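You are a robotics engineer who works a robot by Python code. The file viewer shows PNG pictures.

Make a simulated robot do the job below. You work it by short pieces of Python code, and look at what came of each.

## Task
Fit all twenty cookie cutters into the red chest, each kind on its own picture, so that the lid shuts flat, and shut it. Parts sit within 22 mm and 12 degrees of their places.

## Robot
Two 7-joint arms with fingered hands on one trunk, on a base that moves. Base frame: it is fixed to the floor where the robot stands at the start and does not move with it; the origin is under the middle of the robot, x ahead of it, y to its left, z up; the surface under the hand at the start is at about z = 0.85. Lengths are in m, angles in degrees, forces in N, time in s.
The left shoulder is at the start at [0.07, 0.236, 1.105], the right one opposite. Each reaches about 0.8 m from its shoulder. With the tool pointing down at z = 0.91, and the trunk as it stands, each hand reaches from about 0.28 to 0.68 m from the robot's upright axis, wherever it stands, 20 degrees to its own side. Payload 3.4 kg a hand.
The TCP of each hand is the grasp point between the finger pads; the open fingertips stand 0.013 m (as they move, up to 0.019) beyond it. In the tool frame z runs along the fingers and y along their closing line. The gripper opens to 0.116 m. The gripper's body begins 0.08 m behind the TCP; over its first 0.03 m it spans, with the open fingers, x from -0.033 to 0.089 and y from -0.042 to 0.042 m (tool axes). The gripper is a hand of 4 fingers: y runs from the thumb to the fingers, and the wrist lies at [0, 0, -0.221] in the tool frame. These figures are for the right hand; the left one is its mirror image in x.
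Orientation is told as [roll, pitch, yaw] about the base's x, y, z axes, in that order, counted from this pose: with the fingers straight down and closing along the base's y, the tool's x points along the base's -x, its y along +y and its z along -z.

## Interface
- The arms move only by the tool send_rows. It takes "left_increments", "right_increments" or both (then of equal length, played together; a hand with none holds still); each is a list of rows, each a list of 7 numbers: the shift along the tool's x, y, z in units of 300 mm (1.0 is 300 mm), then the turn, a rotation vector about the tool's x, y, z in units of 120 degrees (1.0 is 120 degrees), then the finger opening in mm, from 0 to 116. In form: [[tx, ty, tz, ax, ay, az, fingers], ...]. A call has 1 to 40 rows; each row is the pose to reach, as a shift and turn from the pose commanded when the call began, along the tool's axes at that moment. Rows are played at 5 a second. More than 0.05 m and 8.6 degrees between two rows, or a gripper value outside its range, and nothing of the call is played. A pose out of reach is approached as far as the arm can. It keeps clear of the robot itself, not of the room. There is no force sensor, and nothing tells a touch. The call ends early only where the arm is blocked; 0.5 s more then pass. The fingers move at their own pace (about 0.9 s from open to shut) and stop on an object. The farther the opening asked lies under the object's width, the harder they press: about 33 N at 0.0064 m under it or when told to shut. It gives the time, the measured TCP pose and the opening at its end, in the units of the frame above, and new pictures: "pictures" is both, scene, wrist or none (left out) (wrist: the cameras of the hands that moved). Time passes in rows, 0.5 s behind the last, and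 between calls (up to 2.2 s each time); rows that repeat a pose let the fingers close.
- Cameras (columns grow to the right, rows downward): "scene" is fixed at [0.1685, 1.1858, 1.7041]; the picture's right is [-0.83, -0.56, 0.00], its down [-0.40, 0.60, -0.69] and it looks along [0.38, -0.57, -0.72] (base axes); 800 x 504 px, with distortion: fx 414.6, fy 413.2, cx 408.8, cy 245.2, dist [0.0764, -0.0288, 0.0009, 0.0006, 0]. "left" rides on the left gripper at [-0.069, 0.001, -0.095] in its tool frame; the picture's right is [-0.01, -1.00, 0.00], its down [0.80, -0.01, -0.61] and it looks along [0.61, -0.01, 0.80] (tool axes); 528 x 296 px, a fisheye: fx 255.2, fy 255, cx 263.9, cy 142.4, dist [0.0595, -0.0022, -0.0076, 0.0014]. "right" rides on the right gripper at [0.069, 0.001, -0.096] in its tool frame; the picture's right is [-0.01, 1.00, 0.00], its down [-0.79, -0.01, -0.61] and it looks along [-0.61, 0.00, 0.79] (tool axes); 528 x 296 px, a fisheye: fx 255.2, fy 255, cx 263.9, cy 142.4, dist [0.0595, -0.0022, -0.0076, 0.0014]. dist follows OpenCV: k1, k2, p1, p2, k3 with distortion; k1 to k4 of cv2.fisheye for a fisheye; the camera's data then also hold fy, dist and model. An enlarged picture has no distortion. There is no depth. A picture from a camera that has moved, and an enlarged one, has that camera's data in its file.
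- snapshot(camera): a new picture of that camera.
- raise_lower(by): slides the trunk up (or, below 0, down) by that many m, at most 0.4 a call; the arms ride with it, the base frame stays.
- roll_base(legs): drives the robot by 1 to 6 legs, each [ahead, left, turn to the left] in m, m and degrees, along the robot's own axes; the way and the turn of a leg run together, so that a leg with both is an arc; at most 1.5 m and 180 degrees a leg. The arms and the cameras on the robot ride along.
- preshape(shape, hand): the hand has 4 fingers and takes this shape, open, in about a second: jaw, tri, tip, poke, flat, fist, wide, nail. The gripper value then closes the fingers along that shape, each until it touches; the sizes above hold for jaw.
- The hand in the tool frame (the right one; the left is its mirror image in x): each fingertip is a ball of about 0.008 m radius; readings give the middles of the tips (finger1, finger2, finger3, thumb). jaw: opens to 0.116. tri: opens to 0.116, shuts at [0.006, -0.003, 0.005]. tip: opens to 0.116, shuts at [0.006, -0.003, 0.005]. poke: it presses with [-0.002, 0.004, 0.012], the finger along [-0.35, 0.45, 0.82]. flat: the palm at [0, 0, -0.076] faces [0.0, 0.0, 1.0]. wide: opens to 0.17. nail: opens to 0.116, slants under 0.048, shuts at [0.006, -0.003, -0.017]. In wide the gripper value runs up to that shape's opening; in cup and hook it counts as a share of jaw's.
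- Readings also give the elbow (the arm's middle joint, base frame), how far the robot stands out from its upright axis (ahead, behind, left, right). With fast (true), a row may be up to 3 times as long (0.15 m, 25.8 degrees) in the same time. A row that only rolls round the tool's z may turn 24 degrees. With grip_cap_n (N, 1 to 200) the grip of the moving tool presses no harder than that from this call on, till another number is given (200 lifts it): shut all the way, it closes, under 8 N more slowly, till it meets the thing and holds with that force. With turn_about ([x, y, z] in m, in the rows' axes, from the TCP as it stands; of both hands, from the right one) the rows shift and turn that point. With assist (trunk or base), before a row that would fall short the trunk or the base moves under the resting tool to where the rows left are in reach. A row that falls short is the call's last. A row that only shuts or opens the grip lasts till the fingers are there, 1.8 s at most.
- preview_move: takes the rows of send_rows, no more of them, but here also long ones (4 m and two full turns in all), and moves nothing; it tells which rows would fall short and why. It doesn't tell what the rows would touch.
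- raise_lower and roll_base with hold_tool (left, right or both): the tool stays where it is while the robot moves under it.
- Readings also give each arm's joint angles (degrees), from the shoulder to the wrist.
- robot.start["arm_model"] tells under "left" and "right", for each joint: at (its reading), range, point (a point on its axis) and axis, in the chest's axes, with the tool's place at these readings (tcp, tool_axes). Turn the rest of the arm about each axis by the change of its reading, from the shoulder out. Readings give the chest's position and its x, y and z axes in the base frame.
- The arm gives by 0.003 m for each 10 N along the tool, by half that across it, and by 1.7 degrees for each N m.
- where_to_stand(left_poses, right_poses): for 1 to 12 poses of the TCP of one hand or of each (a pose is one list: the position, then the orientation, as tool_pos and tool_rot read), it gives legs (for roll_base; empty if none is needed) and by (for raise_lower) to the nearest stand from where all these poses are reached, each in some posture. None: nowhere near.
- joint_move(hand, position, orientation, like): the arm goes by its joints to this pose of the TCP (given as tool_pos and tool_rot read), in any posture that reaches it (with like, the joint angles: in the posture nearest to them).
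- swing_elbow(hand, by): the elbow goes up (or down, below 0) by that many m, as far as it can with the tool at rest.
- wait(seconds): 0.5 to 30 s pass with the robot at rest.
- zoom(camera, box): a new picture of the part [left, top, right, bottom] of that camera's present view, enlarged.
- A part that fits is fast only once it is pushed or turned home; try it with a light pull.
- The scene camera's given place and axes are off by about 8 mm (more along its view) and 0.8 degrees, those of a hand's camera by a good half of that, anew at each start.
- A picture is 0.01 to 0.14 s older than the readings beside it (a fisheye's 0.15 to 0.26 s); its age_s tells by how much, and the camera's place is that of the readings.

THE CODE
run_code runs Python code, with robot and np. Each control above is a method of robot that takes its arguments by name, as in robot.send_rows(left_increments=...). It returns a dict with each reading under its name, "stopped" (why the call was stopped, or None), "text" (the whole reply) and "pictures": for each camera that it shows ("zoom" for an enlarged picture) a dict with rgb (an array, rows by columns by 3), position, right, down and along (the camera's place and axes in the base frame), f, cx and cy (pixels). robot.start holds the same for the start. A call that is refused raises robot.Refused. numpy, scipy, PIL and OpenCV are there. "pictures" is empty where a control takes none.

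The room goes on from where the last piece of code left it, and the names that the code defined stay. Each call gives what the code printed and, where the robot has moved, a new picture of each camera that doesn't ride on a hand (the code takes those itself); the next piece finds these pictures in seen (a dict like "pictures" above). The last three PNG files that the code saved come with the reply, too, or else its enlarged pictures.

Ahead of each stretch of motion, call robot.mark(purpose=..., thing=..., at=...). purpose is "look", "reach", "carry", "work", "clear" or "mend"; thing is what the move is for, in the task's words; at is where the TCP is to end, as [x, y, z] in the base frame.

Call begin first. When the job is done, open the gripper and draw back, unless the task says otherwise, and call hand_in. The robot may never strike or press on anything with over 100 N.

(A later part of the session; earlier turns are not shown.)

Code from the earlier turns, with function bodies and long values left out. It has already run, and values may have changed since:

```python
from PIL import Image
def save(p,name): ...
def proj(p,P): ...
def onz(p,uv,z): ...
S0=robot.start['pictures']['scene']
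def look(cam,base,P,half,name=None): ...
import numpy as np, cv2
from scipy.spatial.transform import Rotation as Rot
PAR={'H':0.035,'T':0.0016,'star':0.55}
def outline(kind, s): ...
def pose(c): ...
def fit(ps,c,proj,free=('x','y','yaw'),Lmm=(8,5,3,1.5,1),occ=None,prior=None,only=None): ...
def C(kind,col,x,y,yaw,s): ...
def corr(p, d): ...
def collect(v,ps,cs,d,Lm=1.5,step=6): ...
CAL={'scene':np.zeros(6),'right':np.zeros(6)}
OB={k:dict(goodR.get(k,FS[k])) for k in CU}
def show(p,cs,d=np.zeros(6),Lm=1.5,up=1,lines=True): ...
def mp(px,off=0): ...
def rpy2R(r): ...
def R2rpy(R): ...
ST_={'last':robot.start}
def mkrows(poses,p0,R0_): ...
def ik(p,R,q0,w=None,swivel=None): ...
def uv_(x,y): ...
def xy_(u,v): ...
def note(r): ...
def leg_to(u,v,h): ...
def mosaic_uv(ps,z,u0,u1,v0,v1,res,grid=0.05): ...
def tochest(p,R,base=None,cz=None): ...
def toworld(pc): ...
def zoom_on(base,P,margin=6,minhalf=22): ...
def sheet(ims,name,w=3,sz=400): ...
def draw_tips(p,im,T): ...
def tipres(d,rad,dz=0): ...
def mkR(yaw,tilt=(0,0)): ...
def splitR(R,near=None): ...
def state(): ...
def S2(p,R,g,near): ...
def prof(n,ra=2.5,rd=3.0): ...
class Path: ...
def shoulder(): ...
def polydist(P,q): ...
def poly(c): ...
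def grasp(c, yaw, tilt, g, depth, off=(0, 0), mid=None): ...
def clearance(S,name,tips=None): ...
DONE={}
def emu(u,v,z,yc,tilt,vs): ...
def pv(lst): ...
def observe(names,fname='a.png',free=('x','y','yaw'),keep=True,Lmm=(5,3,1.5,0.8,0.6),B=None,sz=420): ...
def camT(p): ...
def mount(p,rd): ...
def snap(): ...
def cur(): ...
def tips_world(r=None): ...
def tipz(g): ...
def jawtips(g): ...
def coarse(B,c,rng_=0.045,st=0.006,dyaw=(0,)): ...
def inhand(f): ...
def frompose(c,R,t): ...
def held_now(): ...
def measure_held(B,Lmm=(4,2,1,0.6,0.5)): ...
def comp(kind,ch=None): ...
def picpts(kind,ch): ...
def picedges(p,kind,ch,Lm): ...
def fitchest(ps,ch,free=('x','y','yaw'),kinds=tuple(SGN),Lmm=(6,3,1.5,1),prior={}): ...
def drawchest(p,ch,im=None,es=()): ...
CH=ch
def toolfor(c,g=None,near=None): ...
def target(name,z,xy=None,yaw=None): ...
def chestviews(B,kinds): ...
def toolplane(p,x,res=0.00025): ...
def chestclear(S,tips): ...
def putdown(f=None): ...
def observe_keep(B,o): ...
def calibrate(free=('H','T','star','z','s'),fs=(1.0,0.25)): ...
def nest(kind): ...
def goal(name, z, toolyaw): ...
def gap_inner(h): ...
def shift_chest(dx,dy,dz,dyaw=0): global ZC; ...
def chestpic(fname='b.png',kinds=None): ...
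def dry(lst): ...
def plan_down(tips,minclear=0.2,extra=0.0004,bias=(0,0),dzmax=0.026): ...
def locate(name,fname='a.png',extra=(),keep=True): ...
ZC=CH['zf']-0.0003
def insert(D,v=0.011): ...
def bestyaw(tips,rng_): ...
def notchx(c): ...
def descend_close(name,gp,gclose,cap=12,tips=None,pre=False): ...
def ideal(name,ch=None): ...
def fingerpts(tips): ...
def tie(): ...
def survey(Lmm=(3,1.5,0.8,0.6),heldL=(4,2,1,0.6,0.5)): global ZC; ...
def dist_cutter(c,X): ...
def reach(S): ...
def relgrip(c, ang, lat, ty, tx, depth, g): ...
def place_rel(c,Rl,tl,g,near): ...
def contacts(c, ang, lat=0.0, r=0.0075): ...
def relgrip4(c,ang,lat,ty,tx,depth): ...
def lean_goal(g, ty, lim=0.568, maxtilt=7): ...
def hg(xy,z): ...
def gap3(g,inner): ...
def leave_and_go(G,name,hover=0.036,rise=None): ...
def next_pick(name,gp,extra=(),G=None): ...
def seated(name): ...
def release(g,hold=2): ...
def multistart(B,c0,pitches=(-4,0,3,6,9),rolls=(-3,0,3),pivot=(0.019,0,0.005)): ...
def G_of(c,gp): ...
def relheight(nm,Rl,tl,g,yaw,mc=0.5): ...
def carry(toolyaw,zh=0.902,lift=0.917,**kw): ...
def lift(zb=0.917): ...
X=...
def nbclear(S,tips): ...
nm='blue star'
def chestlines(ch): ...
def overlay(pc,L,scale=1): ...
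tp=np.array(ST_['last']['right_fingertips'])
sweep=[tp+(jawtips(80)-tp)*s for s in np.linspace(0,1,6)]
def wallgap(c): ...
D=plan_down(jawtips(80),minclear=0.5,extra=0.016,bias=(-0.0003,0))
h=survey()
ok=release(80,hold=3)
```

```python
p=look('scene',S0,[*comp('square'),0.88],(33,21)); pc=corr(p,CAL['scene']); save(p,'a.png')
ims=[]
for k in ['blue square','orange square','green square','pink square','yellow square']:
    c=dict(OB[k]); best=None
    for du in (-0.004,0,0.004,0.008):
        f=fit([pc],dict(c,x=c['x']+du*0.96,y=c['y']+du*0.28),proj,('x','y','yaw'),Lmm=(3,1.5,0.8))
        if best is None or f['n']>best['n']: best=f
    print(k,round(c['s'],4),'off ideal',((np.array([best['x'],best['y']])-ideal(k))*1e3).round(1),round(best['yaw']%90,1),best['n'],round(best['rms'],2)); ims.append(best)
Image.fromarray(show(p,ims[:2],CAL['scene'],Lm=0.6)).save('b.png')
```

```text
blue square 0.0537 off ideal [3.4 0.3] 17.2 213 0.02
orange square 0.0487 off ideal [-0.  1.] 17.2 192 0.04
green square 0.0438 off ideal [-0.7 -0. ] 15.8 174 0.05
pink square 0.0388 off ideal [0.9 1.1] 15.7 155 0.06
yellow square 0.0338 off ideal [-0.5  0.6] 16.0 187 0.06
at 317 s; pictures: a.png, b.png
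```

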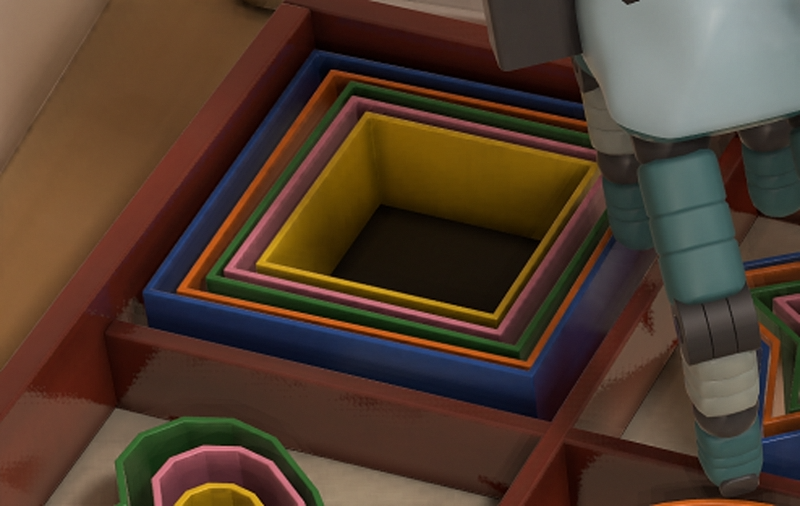

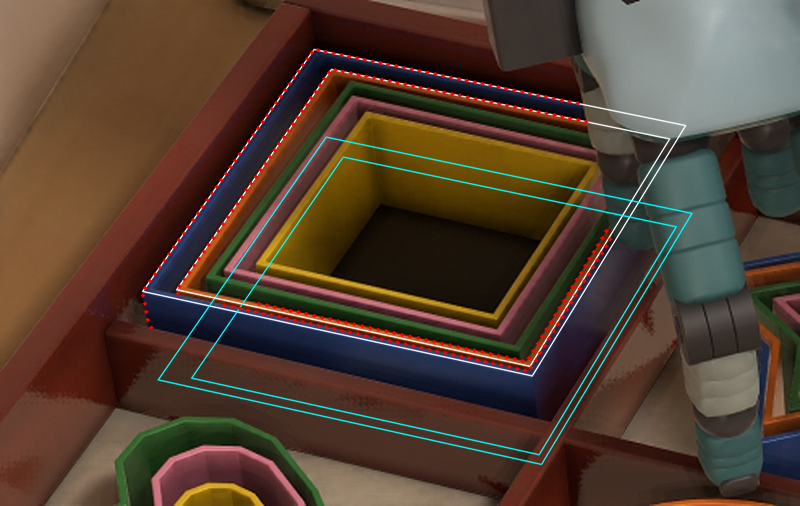

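```python
for k,f in zip(['blue square','orange square','green square','pink square','yellow square'],ims): OB[k].update(x=f['x'],y=f['y'],yaw=f['yaw'])
print((outline('heart',0.0472)*1e3).round(1).tolist())
def normals(c,K,cd,l,lat):
    P=outline(c['kind'],c['s']); out=[]
    for q,(lo,hi) in zip((lat+0.019,lat-0.019),K):
        for t,s in((lo,-1),(hi,1)):
            X=q*l+t*cd; e=1e-4
            n=np.array([polydist(P,X+[e,0])-polydist(P,X-[e,0]),polydist(P,X+[0,e])-polydist(P,X-[0,e])]); n/=np.linalg.norm(n)+1e-12
            out.append(np.degrees(np.arctan2(n@l,s*n@cd)))
    return np.array(out)
for nm2 in ('orange heart','blue heart'):
    c=OB[nm2]; print(nm2,c)
    for ang in range(0,91,10):
        res=[]
        for lat in np.arange(-0.021,0.0211,0.003):
            K,cd,l=contacts(c,ang,lat)
            if np.isnan(K).any(): continue
            mis=abs(K[0,0]-K[1,0])+abs(K[0,1]-K[1,1]); res.append((mis,lat,K,normals(c,K,cd,l,lat)))
        res.sort(key=lambda r:r[0]); m,lat,K,n=res[0]
        print('  ang',ang,'lat %.0f mis %.1f'%(lat*1e3,m*1e3),(K*1e3).round(1).tolist(),n.round(0))
```

```text
[[32.9, 0.0], [43.5, 16.8], [42.3, 31.1], [33.3, 42.3], [18.0, 47.3], [1.6, 43.5], [-21.4, 25.9], [-43.5, 0.0], [-21.4, -25.9], [1.6, -43.5], [18.0, -47.3], [33.3, -42.3], [42.3, -31.1], [43.5, -16.8]]
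orange heart {'kind': 'heart', 'col': 'orange', 'x': 1.1245599354799596, 'y': -0.011425788892954557, 'z': 0.8535785392854376, 'yaw': -95.40601345367108, 's': 0.047183060650764046, 'n': 92, 'rms': 0.3510927646169816, 'frac': 0.4623115577889447}
  ang 0 lat -0 mis 0.0 [[-37.0, 50.5], [-37.0, 50.5]] [ 40.   5. -40.  -5.]
  ang 10 lat 3 mis 10.0 [[-37.0, 54.0], [-37.5, 44.5]] [ 50.  -5. -30.  22.]
  ang 20 lat 6 mis 14.0 [[-38.0, 54.5], [-38.0, 40.5]] [ 60.  19. -20. -52.]
  ang 30 lat 9 mis 3.0 [[-41.5, 52.5], [-39.0, 53.0]] [ 58.  42. -10. -25.]
  ang 40 lat 6 mis 3.5 [[-40.5, 52.5], [-39.0, 54.5]] [ -0.  32. -13. -35.]
  ang 50 lat -0 mis 2.5 [[-37.5, 54.5], [-40.0, 54.5]] [ 10.  22.  -3. -45.]
  ang 60 lat -6 mis 7.5 [[-38.0, 55.5], [-44.0, 54.0]] [ 20.  41. -15. -33.]
  ang 70 lat -9 mis 7.0 [[-39.5, 52.5], [-46.0, 53.0]] [ 17.  33.  -7. -31.]
  ang 80 lat -15 mis 6.0 [[-44.0, 52.0], [-47.5, 49.5]] [ 27.  23. -28. -41.]
  ang 90 lat -15 mis 2.0 [[-48.5, 48.5], [-49.5, 49.5]] [ 37.  37. -18. -18.]
blue heart {'kind': 'heart', 'col': 'blue', 'x': 1.0144495777304596, 'y': -0.13496568907435447, 'z': 0.8535785392854376, 'yaw': -28.524715568431613, 's': 0.05665365233643247, 'n': 214, 'rms': 0.13947726275701547, 'frac': 0.4155339805825243}
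  ang 0 lat -0 mis 0.0 [[-45.5, 59.5], [-45.5, 59.5]] [ 40.  -9. -40.   9.]
  ang 10 lat 3 mis 15.0 [[-47.5, 63.0], [-45.0, 50.5]] [ 50.  -5. -30.  22.]
  ang 20 lat 9 mis 11.5 [[-46.0, 64.5], [-46.5, 53.5]] [ 60.  19. -20. -52.]
  ang 30 lat 12 mis 4.5 [[-50.5, 63.5], [-46.5, 64.0]] [ 43.  42. -10. -25.]
  ang 40 lat 6 mis 2.0 [[-47.0, 64.5], [-46.0, 65.5]] [ -0.  32. -13. -35.]
  ang 50 lat -3 mis 4.0 [[-45.0, 67.0], [-46.5, 64.5]] [ 10.  22.  -3. -45.]
  ang 60 lat -6 mis 6.5 [[-45.5, 66.5], [-51.0, 65.5]] [ 20.  27.   7. -21.]
  ang 70 lat -12 mis 8.0 [[-47.5, 64.5], [-54.5, 63.5]] [ 17.  33.  -7. -31.]
  ang 80 lat -21 mis 6.0 [[-54.5, 63.5], [-55.5, 58.5]] [ 27.  23. -28. -41.]
  ang 90 lat -18 mis 1.0 [[-59.0, 59.0], [-59.5, 59.5]] [ 23.  23. -18. -18.]
at 317 s; pictures: none, as the robot has not moved
```

```python
SH0=shoulder().copy(); shuv=np.array(uv_(SH0[0],SH0[1])); print(shuv)
def wrist(S): return S[:3]-0.221*mkR(S[3],S[4:6])[:,2]
def reach_at(S,vs):
    W=wrist(S); u,v=uv_(W[0],W[1]); d=np.sqrt((u-shuv[0])**2+(v-vs)**2+(W[2]-SH0[2])**2)
    hd=np.degrees(np.arctan2(v-vs,u-shuv[0]))+21.3; bend=np.interp(d,[0.3,0.40,0.44,0.514,0.568,0.59],[62,47,39,26,9,0])
    return d,-95+hd-bend-S[3]
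def tipdepths(Rl,tl,g): return PAR['H']-(tl+jawtips(g)@Rl.T)[:,2]
def heartopts(nm,opts,tys,txs,vp,vq,mind=0.0045):
    c=OB[nm]; out=[]
    for ang,lat in opts:
        K,cd,l=contacts(c,ang,lat); lo,hi=np.nanmin(K[:,0]),np.nanmax(K[:,1]); w=(hi-lo)*1e3-15; m=lat*l+cd*(lo+hi)/2
        for ty in tys:
            for tx in txs:
                Rl=mkR(ang-90,-ty*cd+tx*l); tl=np.r_[m,PAR['H']]-Rl@[0,0,0.005]; dep=mind-tipdepths(Rl,tl,w).min(); tl[2]-=dep
                G=place_rel(c,Rl,tl,w+12,-90); a=[(reach_at(G,v),v) for v in vp]; a=[x for x in a if x[0][0]<=0.568 and abs(x[0][1])<165]
                if not a: continue
                xy=ideal(nm); S=place_rel(dict(c,x=xy[0],y=xy[1],z=ZC+0.02,yaw=CH['yaw']),Rl,tl,w,-90); b=[(reach_at(S,v),v) for v in vq]; b=[x for x in b if x[0][0]<=0.568 and abs(x[0][1])<165]
                if not b: continue
                d,S2_=relheight(nm,Rl,tl,w+7,CH['yaw'])
                out.append((round(d*1e3,1),ang,lat,ty,tx,round(dep*1e3,1),round(w,1),'pick yaw %.0f vs %.2f j7 %.0f'%(G[3],a[-1][1],a[-1][0][1]),'place yaw %.0f vs %.2f j7 %.0f'%(S[3],b[0][1],b[0][0][1])))
    out.sort(key=lambda r:(r[0],np.hypot(r[3],r[4]))); return out
vp=np.arange(-0.42,0.001,0.02); vq=np.arange(-0.04,0.161,0.02)
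opts=[(45,0.003),(225,-0.003),(-45,-0.003),(135,0.003),(0,0),(180,0),(90,-0.015),(270,0.015)]
o=heartopts('orange heart',opts,range(-12,13,2),range(-10,11,2),vp,vq)
seen_={}
for r in o:
    seen_[r[1]]=seen_.get(r[1],0)+1
    if seen_[r[1]]<=4: print(r)
print()
opts=[(43,0.004),(223,-0.004),(-43,-0.004),(137,0.004),(0,0),(180,0)]
o=heartopts('blue heart',opts,range(-8,9,2),range(-6,7,2),vp,vq)
seen_={}
for r in o:
    seen_[r[1]]=seen_.get(r[1],0)+1
    if seen_[r[1]]<=4: print(r)
```

```text
[0.4458 0.0028]
(17.0, 90, -0.015, 2, -8, 12.0, 84.0, 'pick yaw -95 vs -0.38 j7 9', 'place yaw 16 vs 0.16 j7 -96')
(18.0, -45, -0.003, -6, 4, 9.7, 78.5, 'pick yaw -230 vs -0.38 j7 145', 'place yaw -119 vs 0.08 j7 47')
(18.0, 135, 0.003, 6, -4, 9.7, 78.5, 'pick yaw -50 vs -0.38 j7 -35', 'place yaw 61 vs 0.08 j7 -133')
(18.0, 45, 0.003, -12, -10, 16.5, 78.5, 'pick yaw -140 vs -0.26 j7 42', 'place yaw -29 vs 0.12 j7 -48')
(18.0, 225, -0.003, 12, 10, 16.5, 78.5, 'pick yaw 40 vs -0.26 j7 -138', 'place yaw -209 vs 0.12 j7 132')
(18.5, -45, -0.003, -12, 2, 10.1, 78.5, 'pick yaw -230 vs -0.36 j7 146', 'place yaw -119 vs 0.00 j7 54')
(18.5, 135, 0.003, 12, -2, 10.1, 78.5, 'pick yaw -50 vs -0.36 j7 -34', 'place yaw 61 vs 0.00 j7 -126')
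(18.5, 45, 0.003, -8, -10, 15.2, 78.5, 'pick yaw -140 vs -0.32 j7 49', 'place yaw -29 vs 0.08 j7 -44')
(18.5, 225, -0.003, 8, 10, 15.2, 78.5, 'pick yaw 40 vs -0.32 j7 -131', 'place yaw -209 vs 0.08 j7 136')
(18.5, 45, 0.003, -10, -10, 15.9, 78.5, 'pick yaw -140 vs -0.28 j7 45', 'place yaw -29 vs 0.10 j7 -46')
(18.5, 225, -0.003, 10, 10, 15.9, 78.5, 'pick yaw 40 vs -0.28 j7 -135', 'place yaw -209 vs 0.10 j7 134')
(19.0, 45, 0.003, -8, -8, 13.6, 78.5, 'pick yaw -140 vs -0.34 j7 51', 'place yaw -29 vs 0.12 j7 -47')
(19.0, 225, -0.003, 8, 8, 13.6, 78.5, 'pick yaw 40 vs -0.34 j7 -129', 'place yaw -209 vs 0.12 j7 133')
(19.5, -45, -0.003, -8, 4, 10.4, 78.5, 'pick yaw -230 vs -0.34 j7 142', 'place yaw -119 vs 0.06 j7 48')
(19.5, 135, 0.003, 8, -4, 10.4, 78.5, 'pick yaw -50 vs -0.34 j7 -38', 'place yaw 61 vs 0.06 j7 -132')
(20.0, 90, -0.015, 2, -10, 13.8, 84.0, 'pick yaw -95 vs -0.32 j7 3', 'place yaw 16 vs 0.14 j7 -94')
(20.5, -45, -0.003, -10, 4, 11.0, 78.5, 'pick yaw -230 vs -0.32 j7 140', 'place yaw -119 vs 0.02 j7 53')
(20.5, 135, 0.003, 10, -4, 11.0, 78.5, 'pick yaw -50 vs -0.32 j7 -40', 'place yaw 61 vs 0.02 j7 -127')
(21.0, 90, -0.015, 4, -10, 14.4, 84.0, 'pick yaw -95 vs -0.34 j7 6', 'place yaw 16 vs 0.08 j7 -88')
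(22.0, 0, 0, -8, 0, 7.1, 72.5, 'pick yaw -185 vs -0.38 j7 99', 'place yaw -74 vs 0.16 j7 -6')
(22.5, 90, -0.015, 6, -10, 15.1, 84.0, 'pick yaw -95 vs -0.36 j7 9', 'place yaw 16 vs 0.06 j7 -87')
(22.5, 270, 0.015, -6, 10, 15.1, 84.0, 'pick yaw 85 vs -0.42 j7 -165', 'place yaw -164 vs 0.06 j7 93')
(23.5, 0, 0, -10, 0, 7.8, 72.5, 'pick yaw -185 vs -0.32 j7 93', 'place yaw -74 vs 0.14 j7 -4')
(23.5, 0, 0, -10, -2, 9.3, 72.5, 'pick yaw -185 vs -0.34 j7 96', 'place yaw -74 vs 0.08 j7 2')
(23.5, 0, 0, -10, -4, 10.8, 72.5, 'pick yaw -185 vs -0.36 j7 99', 'place yaw -74 vs 0.06 j7 3')
(24.0, 180, 0, 12, 8, 14.5, 72.5, 'pick yaw -5 vs -0.36 j7 -79', 'place yaw -254 vs 0.16 j7 163')

(21.0, 43, 0.004, 0, -4, 8.4, 97.0, 'pick yaw -76 vs -0.14 j7 -46', 'place yaw -31 vs 0.12 j7 -42')
(21.0, 223, -0.004, 0, 4, 8.4, 97.0, 'pick yaw -256 vs -0.14 j7 134', 'place yaw -211 vs 0.12 j7 138')
(21.0, -43, -0.004, 0, -4, 8.4, 97.0, 'pick yaw -162 vs -0.14 j7 40', 'place yaw -117 vs 0.12 j7 45')
(21.0, 137, 0.004, 0, 4, 8.4, 97.0, 'pick yaw 18 vs -0.14 j7 -140', 'place yaw 63 vs 0.12 j7 -135')
(21.0, 0, 0, 0, -4, 8.2, 90.0, 'pick yaw -119 vs -0.14 j7 -3', 'place yaw -74 vs 0.12 j7 1')
(21.0, -43, -0.004, -2, -4, 9.1, 97.0, 'pick yaw -162 vs -0.14 j7 38', 'place yaw -117 vs 0.08 j7 49')
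(21.0, 137, 0.004, 2, 4, 9.1, 97.0, 'pick yaw 18 vs -0.14 j7 -142', 'place yaw 63 vs 0.08 j7 -131')
(21.0, -43, -0.004, -4, -4, 9.7, 97.0, 'pick yaw -162 vs -0.12 j7 38', 'place yaw -117 vs 0.06 j7 50')
(21.0, 137, 0.004, 4, 4, 9.7, 97.0, 'pick yaw 18 vs -0.12 j7 -142', 'place yaw 63 vs 0.06 j7 -130')
(21.0, 43, 0.004, 0, -6, 10.4, 97.0, 'pick yaw -76 vs -0.14 j7 -49', 'place yaw -31 vs 0.08 j7 -38')
(21.0, 223, -0.004, 0, 6, 10.4, 97.0, 'pick yaw -256 vs -0.14 j7 131', 'place yaw -211 vs 0.08 j7 142')
(21.0, -43, -0.004, 0, -6, 10.4, 97.0, 'pick yaw -162 vs -0.14 j7 40', 'place yaw -117 vs 0.10 j7 47')
(21.0, 137, 0.004, 0, 6, 10.4, 97.0, 'pick yaw 18 vs -0.14 j7 -140', 'place yaw 63 vs 0.10 j7 -133')
(21.0, 0, 0, 0, -6, 10.0, 90.0, 'pick yaw -119 vs -0.14 j7 -6', 'place yaw -74 vs 0.08 j7 6')
(21.5, 43, 0.004, 0, -2, 6.5, 97.0, 'pick yaw -76 vs -0.16 j7 -46', 'place yaw -31 vs 0.16 j7 -45')
(21.5, 223, -0.004, 0, 2, 6.5, 97.0, 'pick yaw -256 vs -0.16 j7 134', 'place yaw -211 vs 0.16 j7 135')
(21.5, 0, 0, 0, -2, 6.3, 90.0, 'pick yaw -119 vs -0.16 j7 -3', 'place yaw -74 vs 0.16 j7 -3')
(22.5, 43, 0.004, 2, -2, 7.1, 97.0, 'pick yaw -76 vs -0.16 j7 -46', 'place yaw -31 vs 0.14 j7 -43')
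(22.5, 223, -0.004, -2, 2, 7.1, 97.0, 'pick yaw -256 vs -0.16 j7 134', 'place yaw -211 vs 0.14 j7 137')
(22.5, 0, 0, -2, -2, 7.0, 90.0, 'pick yaw -119 vs -0.16 j7 -5', 'place yaw -74 vs 0.14 j7 -1')
at 317 s; pictures: none, as the robot has not moved
```

```python
def heartgrip(nm,ang,lat,ty,tx,mind=0.0045):
    c=OB[nm]; K,cd,l=contacts(c,ang,lat); lo,hi=np.nanmin(K[:,0]),np.nanmax(K[:,1]); w=(hi-lo)*1e3-15; m=lat*l+cd*(lo+hi)/2
    Rl=mkR(ang-90,-ty*cd+tx*l); tl=np.r_[m,PAR['H']]-Rl@[0,0,0.005]; dep=mind-tipdepths(Rl,tl,w).min(); tl[2]-=dep
    return Rl,tl,w,dep
nm='orange heart'; Rl,tl,w,dep=heartgrip(nm,135,0.003,8,-4); print(w,dep,tipdepths(Rl,tl,w))
GP=dict(rel=(Rl,tl),g=w+14,near=-50,depth=dep+0.006); G=G_of(OB[nm],GP); clearance(G,nm)
VS=-0.36; print(reach_at(G,VS), reach_at(G,-0.38))
dv=VS-shuv[1]; e=np.array(xy_(0,1))-np.array(xy_(0,0)); Hv=G.copy(); Hv[:2]-=dv*e; Hv[2]=0.940
print(Hv,reach(Hv))
robot.mark(purpose='reach',thing='orange heart cookie cutter',at=G[:3].tolist())
P=Path().z(0.945,v=0.02,rd=1.5); P.to(Hv,lap=1); P.go()
note(robot.roll_base(legs=[leg_to(0.211,-0.0678+dv,111.3)]))
print(state(),G)
```

```text
78.5 0.010392664500491217 [0.0098 0.0045 0.011  0.0163]
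 own [6.5, 5.8, 4.6, 5.9] other (34.1, 'blue heart') depth [ 9.3  4.  11.5 16.8]
(0.5656751813646319, -36.4535590845402) (0.5648323501793345, -34.69331209146752)
[  0.9842   0.3242   0.94   -50.406   -3.6153  -8.1811  92.5   ] 0.5688179854468651
rows 19 step 0.018 7.5 reach 0.481..0.569 every row is in reach
t=321.6 stop None | tcp [0.9835, 0.3255, 0.9386] [3.8, -8.1, -50.5] gap 0.0935 | q [104.4, 76.0, 66.6, 33.2, -88.0, -90.1, -38.0] | base uv [ 0.2119 -0.0678] 111.3 chest z 1.0981
   off mm [-0.7  1.3 -1.4] deg [ 0.18 -0.2   0.09]
t=323.8 stop None | tcp [1.1175, -0.0176, 0.939] [3.9, -7.9, -50.4] gap 0.0935 | q [104.4, 75.9, 66.7, 33.3, -88.0, -90.0, -38.1] | base uv [ 0.2047 -0.4366] 111.6 chest z 1.0978
[  1.1175  -0.0176   0.939  -50.1306  -3.5838  -8.0424  92.5   ] [  1.116   -0.0137   0.8778 -50.406   -3.6153  -8.1811  92.5   ]
at 324 s; pictures: scene
```

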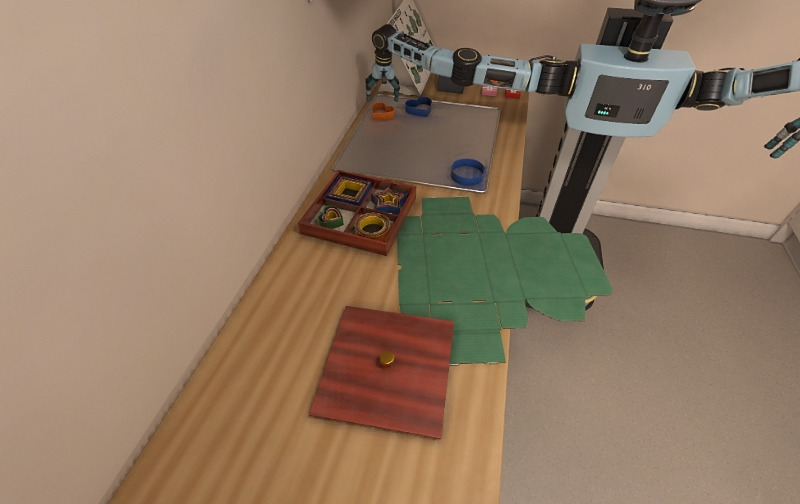

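```python
chestpic(); f=locate(nm,extra=('blue heart',)); print(f); G=G_of(f,GP); print(G,reach(G),shoulder(),uv_(*shoulder()[:2])); clearance(G,nm)
B=snap(); Image.fromarray(cv2.resize(B['rgb'],(1056,592))).save('c.png')
```

```text
orange heart   d=  1.0  -4.5   1.2 yaw  -0.1 n 305 fr0.67 rms0.03
  blue heart     d=  1.5  -5.6   0.6 yaw   0.0 n 197 fr0.54 rms0.04
{'kind': 'heart', 'col': 'orange', 'x': 1.125608607149576, 'y': -0.01594327353775446, 'z': 0.8547299120749768, 'yaw': -95.51275935201394, 's': 0.047183060650764046, 'n': 305, 'rms': 0.0332933960676373, 'frac': 0.6703296703296703}
[  1.117   -0.0182   0.8789 -50.5128  -3.6305  -8.1743  92.5   ] 0.5634367141910842 [ 0.5504 -0.1805  1.0976] [ 0.4473 -0.3682]
 own [6.5, 5.8, 4.6, 5.9] other (31.5, 'blue heart') depth [ 9.3  4.  11.5 16.8]
at 324 s; pictures: b.png, a.png, c.png
```

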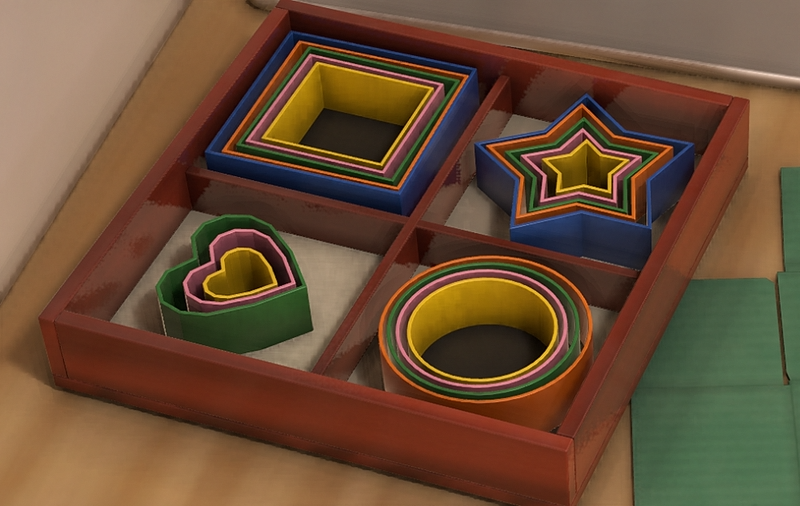

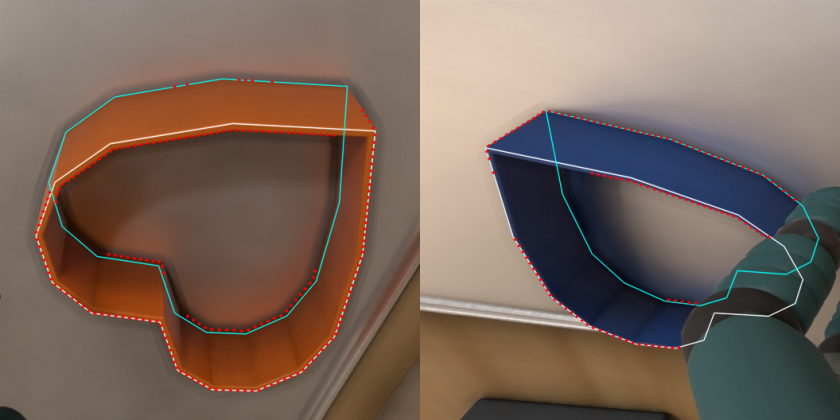

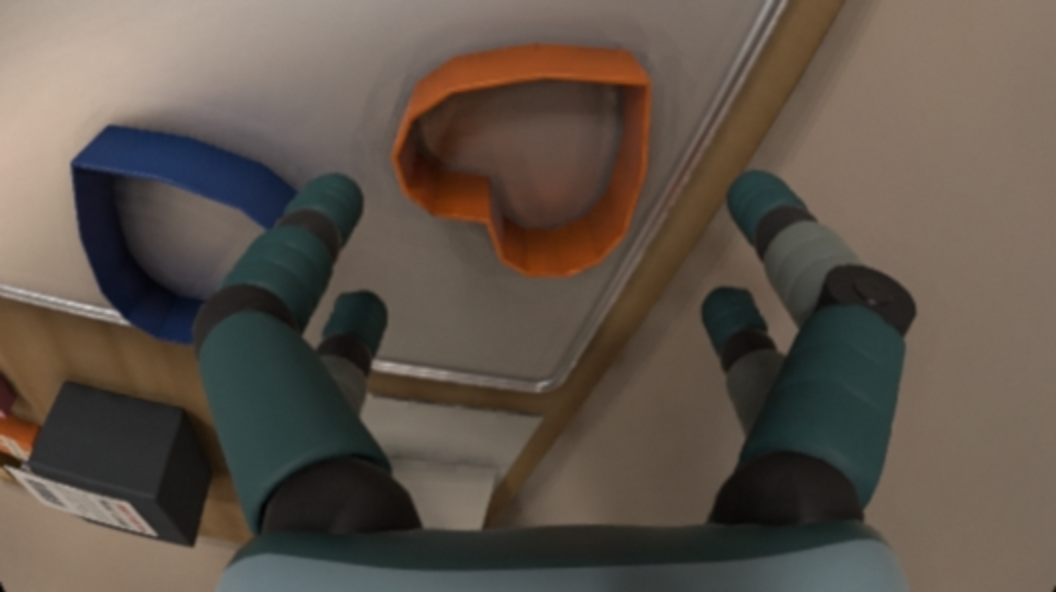

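```python
Bc=corr(B,CAL['right'])
for px in [(845,0),(700,225),(560,415)]:
    X=onz(Bc,np.array(px)/2,0.85); print(np.round(uv_(X[0],X[1]),3))
X=G[:3]+fingerpts(jawtips(92.5))@mkR(G[3],G[4:6]).T; print('max finger u',max(uv_(x[0],x[1])[0] for x in X)+0.012)
assert max(uv_(x[0],x[1])[0] for x in X)+0.012<1.122
h=descend_close(nm,GP,68,cap=11); print(h); print(dist_cutter(h,tips_world()))
```

```text
Traceback (most recent call last):
  File "code139", line 3, in <module>
    X=onz(Bc,np.array(px)/2,0.85); print(np.round(uv_(X[0],X[1]),3))
                                                           ~^^^
IndexError: index 1 is out of bounds for axis 0 with size 1
at 324 s; pictures: none, as the robot has not moved
```

```python
us=[]
for px in [(845,0),(700,225),(560,415)]:
    X=onz(Bc,np.array(px)/2,0.85)[0]; us.append(uv_(X[0],X[1])[0]); print(np.round(uv_(X[0],X[1]),3))
X=G[:3]+fingerpts(jawtips(92.5))@mkR(G[3],G[4:6]).T; mu=max(uv_(x[0],x[1])[0] for x in X)+0.012; print('max finger u',mu)
assert mu<min(us)-0.006
h=descend_close(nm,GP,68,cap=11); print(h); print(dist_cutter(h,tips_world()))
```

```text
[ 1.138 -0.332]
[ 1.134 -0.453]
[ 1.128 -0.629]
max finger u 1.1041468904618492
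 own [6.5, 5.8, 4.6, 5.9] other (31.5, 'blue heart') depth [ 9.3  4.  11.5 16.8]
rows 10 step 0.010 0.1 reach 0.563..0.568 every row is in reach
t=326.8 stop None | tcp [1.1165, -0.0173, 0.8795] [3.8, -8.2, -50.9] gap 0.0765 | q [95.9, 73.9, 88.5, 37.8, -98.0, -80.7, -39.1] | base uv [ 0.2046 -0.4365] 111.6 chest z 1.0988
   off mm [-0.5  0.9  0.6] deg [-0.11 -0.32  0.05]
  tips [[0.0196, 0.0463, 0.005], [-0.0189, 0.0452, 0.0047], [-0.0186, -0.0411, 0.0053], [0.0195, -0.0475, 0.0049]]
  held shift mm [-3.4  3.4 -0.1] yaw 0.2 tilt 0.3 -0.2 n352 fr0.82 rms0.03
  in hand [ 3.5729  6.2356 24.7026]
{'kind': 'heart', 'col': 'orange', 'x': 1.1221936978997964, 'y': -0.01256467765792818, 'z': 0.8546069005522827, 'yaw': -95.35897930311793, 's': 0.047183060650764046, 'n': 352, 'rms': 0.03403745508421751, 'frac': 0.8243559718969555, 'rx': 0.2776083285498799, 'ry': -0.24536570864615773}
[-0.2645 -1.294  -2.7401 -0.8841]
at 327 s; pictures: scene, a.png
```

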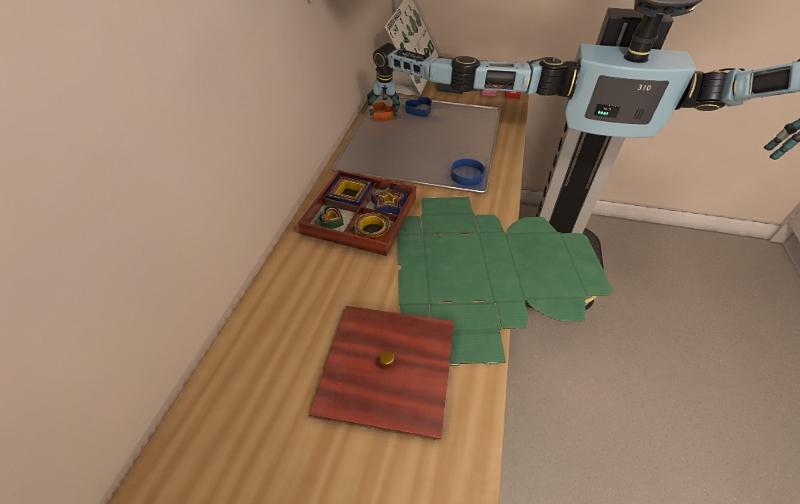

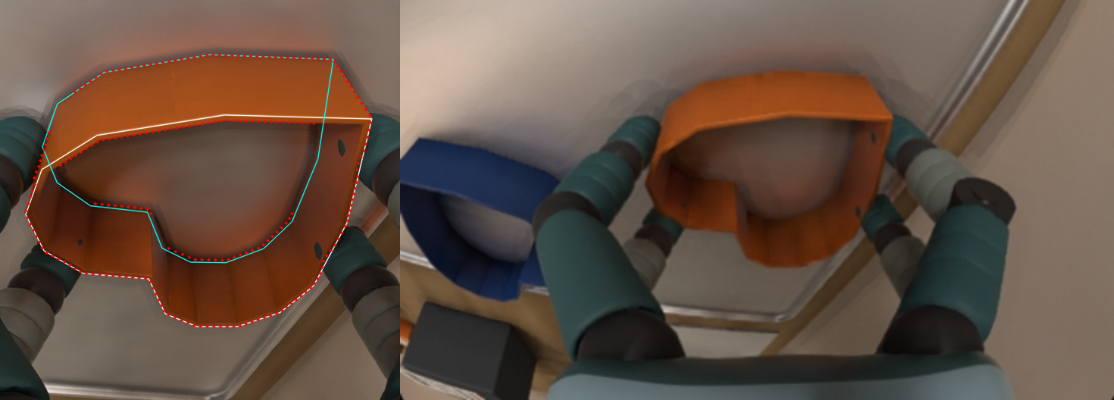

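```python
shuv=np.array(uv_(*shoulder()[:2])); SH0=shoulder().copy(); print(shuv)
g=goal(nm,0.924,61); Hp=toolfor(g,near=61); Dp=toolfor(goal(nm,ZC+0.018,61),near=61)
for v in (0.04,0.06,0.08,0.10,0.12,0.14,0.16): print(v,np.round(reach_at(Hp,v),3),np.round(reach_at(Dp,v),3))
```

```text
[ 0.4466 -0.3639]
0.04 [   0.575 -125.145] [   0.571 -126.62 ]
0.06 [   0.57  -129.113] [   0.566 -130.447]
0.08 [   0.566 -132.629] [   0.562 -133.783]
0.1 [   0.562 -135.77 ] [   0.558 -136.931]
0.12 [   0.559 -138.717] [   0.556 -139.884]
0.14 [   0.557 -141.461] [   0.553 -142.633]
0.16 [   0.556 -143.994] [   0.552 -145.169]
at 327 s; pictures: none, as the robot has not moved
```

```python
VS=0.095; dv=VS-shuv[1]; Hv=Hp.copy(); Hv[:2]-=dv*e; print(Hv,reach(Hv))
robot.mark(purpose='carry',thing='orange heart cookie cutter',at=Dp[:3].tolist())
S=state(); P=Path().z(S[2]+0.055,v=0.02,rd=1.5); P.to(Hv,lap=1); P.go()
B=snap(); h,p=measure_held(B); print(ST_['last']['right_fingertips'],dist_cutter(h,tips_world()))
Image.fromarray(np.hstack([cv2.resize(show(p,[h],CAL['right'],Lm=0.6),(400,400)),cv2.resize(B['rgb'],(714,400))])).save('a.png')
```

```text
[ 1.0304  0.1462  0.9486 60.6179  8.7461 -1.0623 68.    ] 0.5629960874448414
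rows 22 step 0.016 7.1 reach 0.561..0.567 every row is in reach
t=331.8 stop None | tcp [1.0285, 0.1482, 0.9476] [3.3, -8.4, 60.3] gap 0.0758 | q [103.6, 58.3, 77.3, 40.4, -85.3, -92.8, -138.1] | base uv [ 0.2047 -0.4366] 111.6 chest z 1.0997
   off mm [-1.9  2.  -1. ] deg [-0.08  0.18 -0.22]
  held shift mm [ 0.2 -0.1 -0.1] yaw -0.3 tilt 0.2 -0.5 n256 fr0.62 rms0.06
[[0.0186, 0.0452, 0.0048], [-0.0189, 0.0452, 0.0047], [-0.0186, -0.0411, 0.0053], [0.0195, -0.0475, 0.0049]] [-1.3722 -1.0584 -2.7894 -1.0882]
at 332 s; pictures: scene, a.png
```

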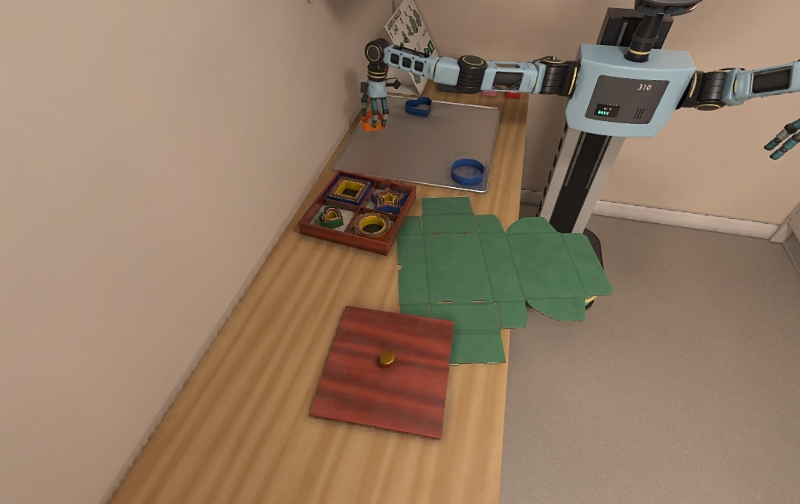

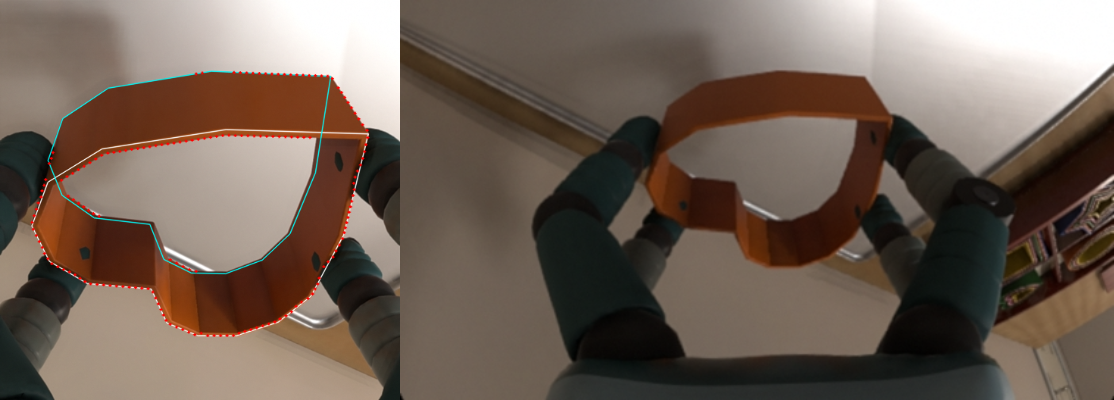

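```python
note(robot.roll_base(legs=[[float(dv),-0.002,0.0]]))
print(uv_(*shoulder()[:2])); sv=(dict(CH),ZC,{k:dict(OB[k]) for k in DONE})
h=survey(Lmm=(8,5,3,1.5,0.8,0.6))
```

```text
t=335.8 stop None | tcp [0.8618, 0.5704, 0.9471] [3.2, -8.3, 60.6] gap 0.0754 | q [103.6, 58.3, 77.3, 40.4, -85.3, -92.8, -138.1] | base uv [0.2091 0.0177] 111.7 chest z 1.0989
[0.4452 0.0893]
  held shift mm [-0.1  0.1  0.1] yaw 0.3 tilt 0.2 -0.3 n340 fr0.82 rms0.08
  inner green heart moved [-3.2 -0.1 -0.1] yaw 0.0 n170 fr0.53 rms0.05 off ideal [-1.8  1.3] 
  held off ideal [ 2.2 -1.6] yaw -0.1 above floor 61.4 gap to inner 2.7 ZC 0.8612
at 336 s; pictures: scene, a.png
```

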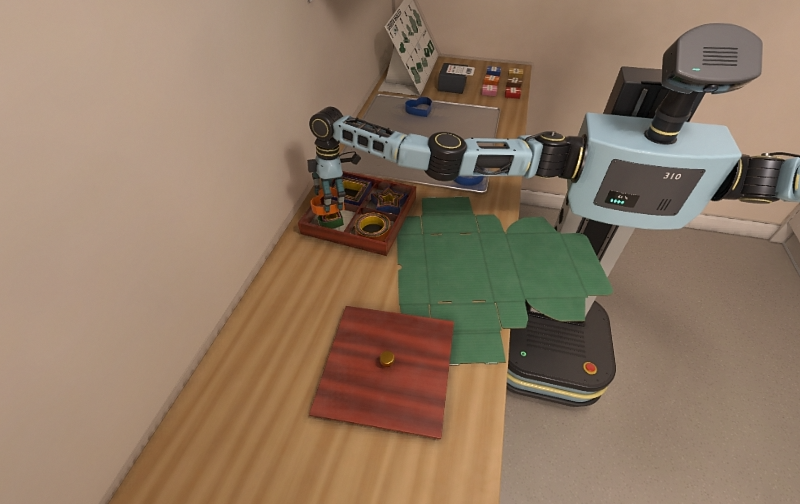

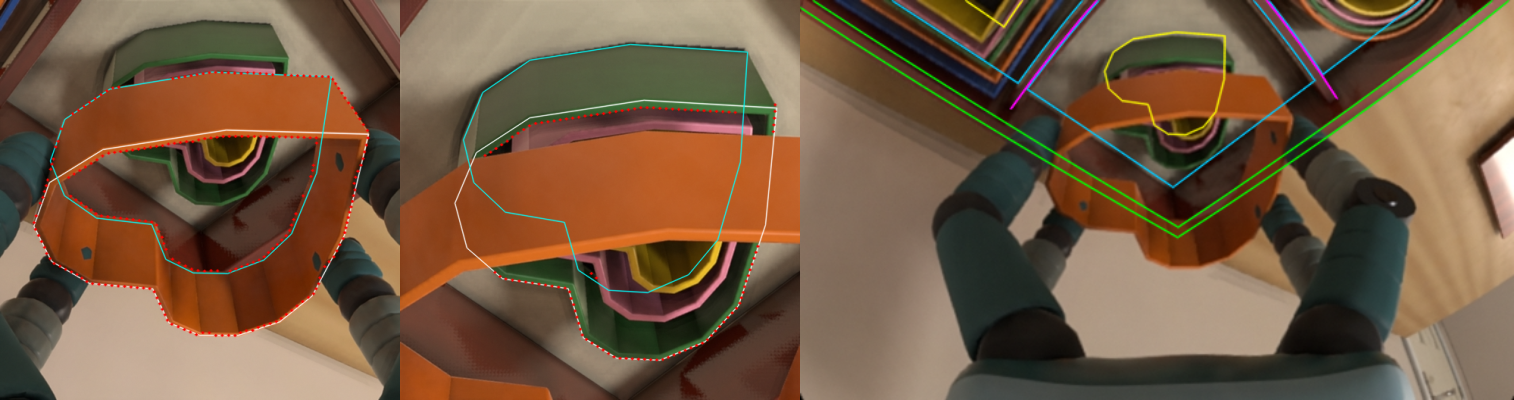

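```python
B=snap(); im=overlay(corr(B,CAL['right']),chestlines(CH),2.5); Image.fromarray(np.clip(im.astype(float)*1.4,0,255).astype(np.uint8)).save('a.png')
tp=np.array(ST_['last']['right_fingertips'])
sweep=[tp+(jawtips(86)-tp)*s for s in np.linspace(0,1,4)]
for dz in (0.010,0.012,0.014,0.016,0.018,0.020,0.022):
    g=goal(nm,ZC+dz,state()[3]); D=toolfor(g)
    print(dz,round(min(chestclear(D,t) for t in sweep),1),min(nbclear(D,t) for t in sweep),wallgap(g),round(gap_inner(g),1),round(reach(D),3))
X=D[:3]+jawtips(86)@mkR(D[3],D[4:6]).T
print((Rot.from_euler('z',-CH['yaw'],degrees=True).apply(X-np.r_[comp('heart'),ZC])*1e3).round(1))
```

```text
0.01 -3.0 (5.093624478853882, 'green heart') [18.  14.2 16.9 13.3] 3.9 0.559
0.012 -2.8 (5.266466286780042, 'green heart') [18.  14.2 16.9 13.3] 3.9 0.559
0.014 -2.6 (5.742580767682524, 'green heart') [18.  14.2 16.9 13.3] 3.9 0.559
0.016 -2.5 (6.491041037953492, 'green heart') [18.  14.2 16.9 13.3] 3.9 0.559
0.018 -2.2 (7.471055849966043, 'green heart') [18.  14.2 16.9 13.3] 3.9 0.559
0.02 -2.0 (8.640501764192656, 'green heart') [18.  14.2 16.9 13.3] 3.9 0.559
0.022 -1.2 (9.961359658887105, 'green heart') [18.  14.2 16.9 13.3] 3.9 0.559
[[-42.8  18.4  41.8]
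 [-16.   44.8  47.1]
 [ 55.2 -26.6  41.3]
 [ 28.4 -53.   36. ]]
at 336 s; pictures: a.png
```

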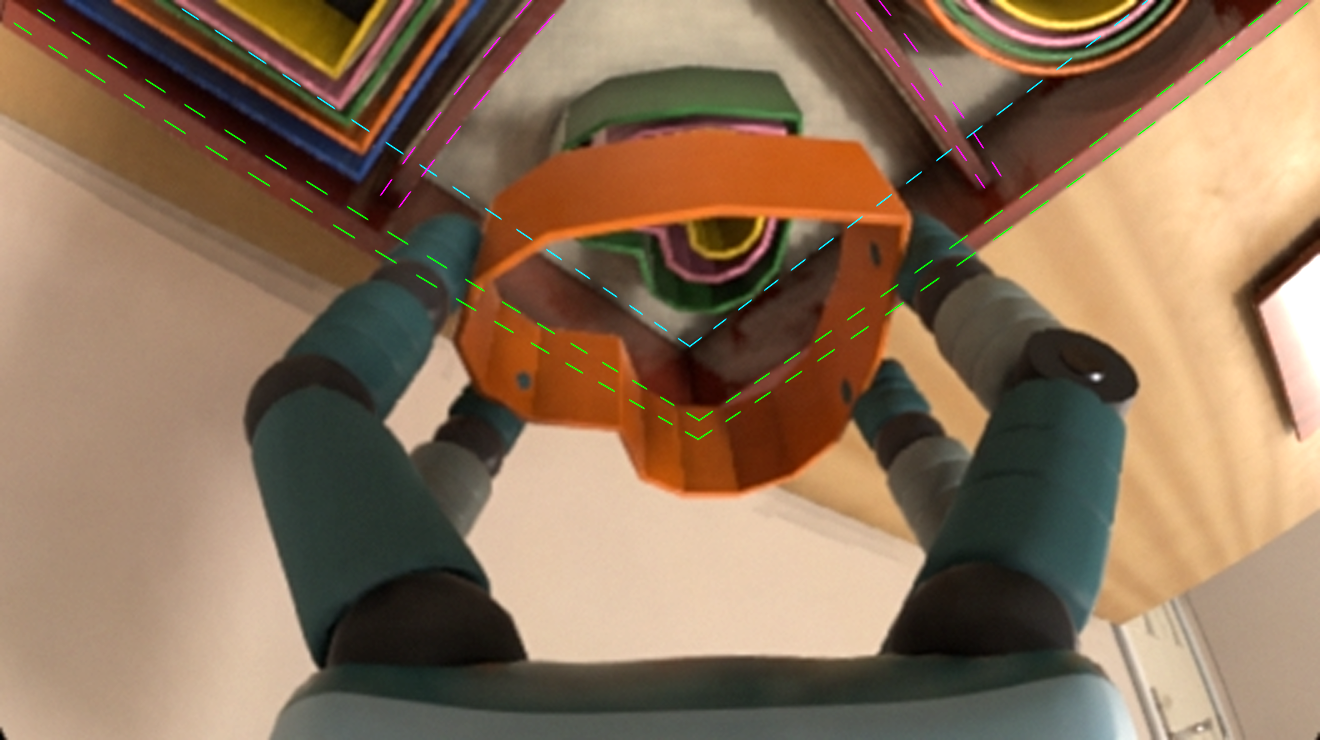

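```python
D=plan_down(jawtips(85),minclear=0.3,extra=0.016,bias=(-0.002,0.0003)); insert(D); h=survey()
print(chestclear(state(),jawtips(85)))
```

```text
release 16.0 mm above floor, finger clearance 0.4, gap to inner 2.0 move [ -3.3   2.2 -45.4  -0.1  -0.2   0.2]
rows 5 step 0.020 0.3 reach 0.557..0.561 every row is in reach
t=337.5 stop None | tcp [0.8601, 0.572, 0.9017] [3.5, -8.0, 60.5] gap 0.0752 | q [95.7, 57.5, 86.4, 42.8, -84.7, -88.8, -139.5] | base uv [0.2091 0.0177] 111.7 chest z 1.0989
   off mm [ 1.7 -1.5  0. ] deg [0.04 0.11 0.16]
  held shift mm [-0.   0.1  0.4] yaw 0.1 tilt 0.4 0.4 n208 fr0.50 rms0.08
  inner green heart moved [ 0.3 -1.7 -0. ] yaw 1.1 n16 fr0.13 rms0.04 off ideal [ 1.7 -0.3] NOT USED
  held off ideal [ 0.3 -1.3] yaw -0.0 above floor 15.6 gap to inner 2.2 ZC 0.8612
-1.1869209468760646
at 337 s; pictures: scene, a.png
```

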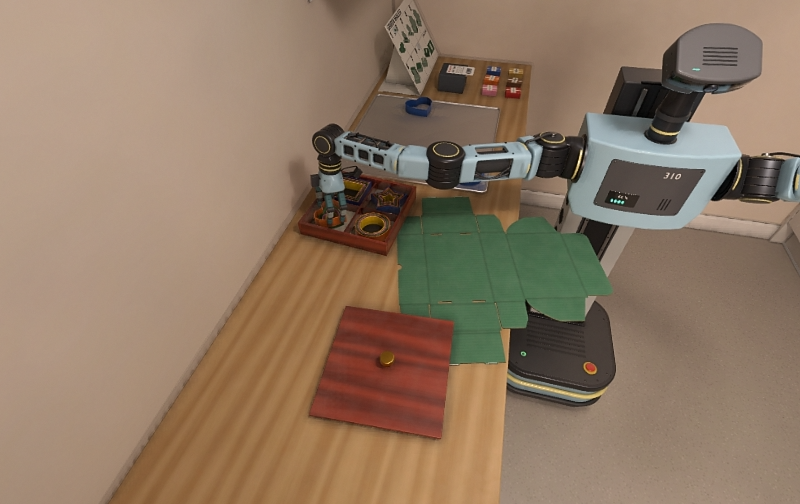

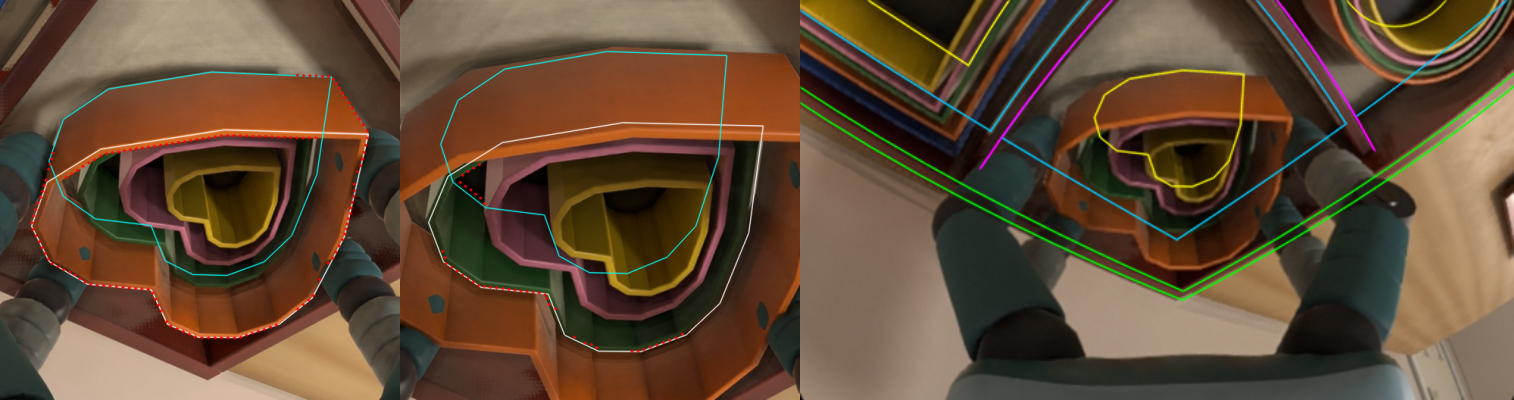

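```python
ok=release(85,hold=3); print(ok); chestpic()
```

```text
rows 4 step 0.000 0.0 reach 0.559..0.559 every row is in reach
t=339.0 stop None | tcp [0.86, 0.5721, 0.9019] [3.5, -8.0, 60.5] gap 0.0854 | q [95.7, 57.5, 86.4, 42.8, -84.7, -88.8, -139.5] | base uv [0.2091 0.0177] 111.7 chest z 1.0989
   off mm [0.  0.5 1.1] deg [ 0.    0.17 -0.05]
   orange heart z -0.7 fr0.53 finger gaps [4.6 8.1 6.3 1. ] chest -1.2
   off ideal [-0.2 -1.9] tips y [50.1 50.  50.5 50.3]
True
at 339 s; pictures: scene, c.png, b.png
```

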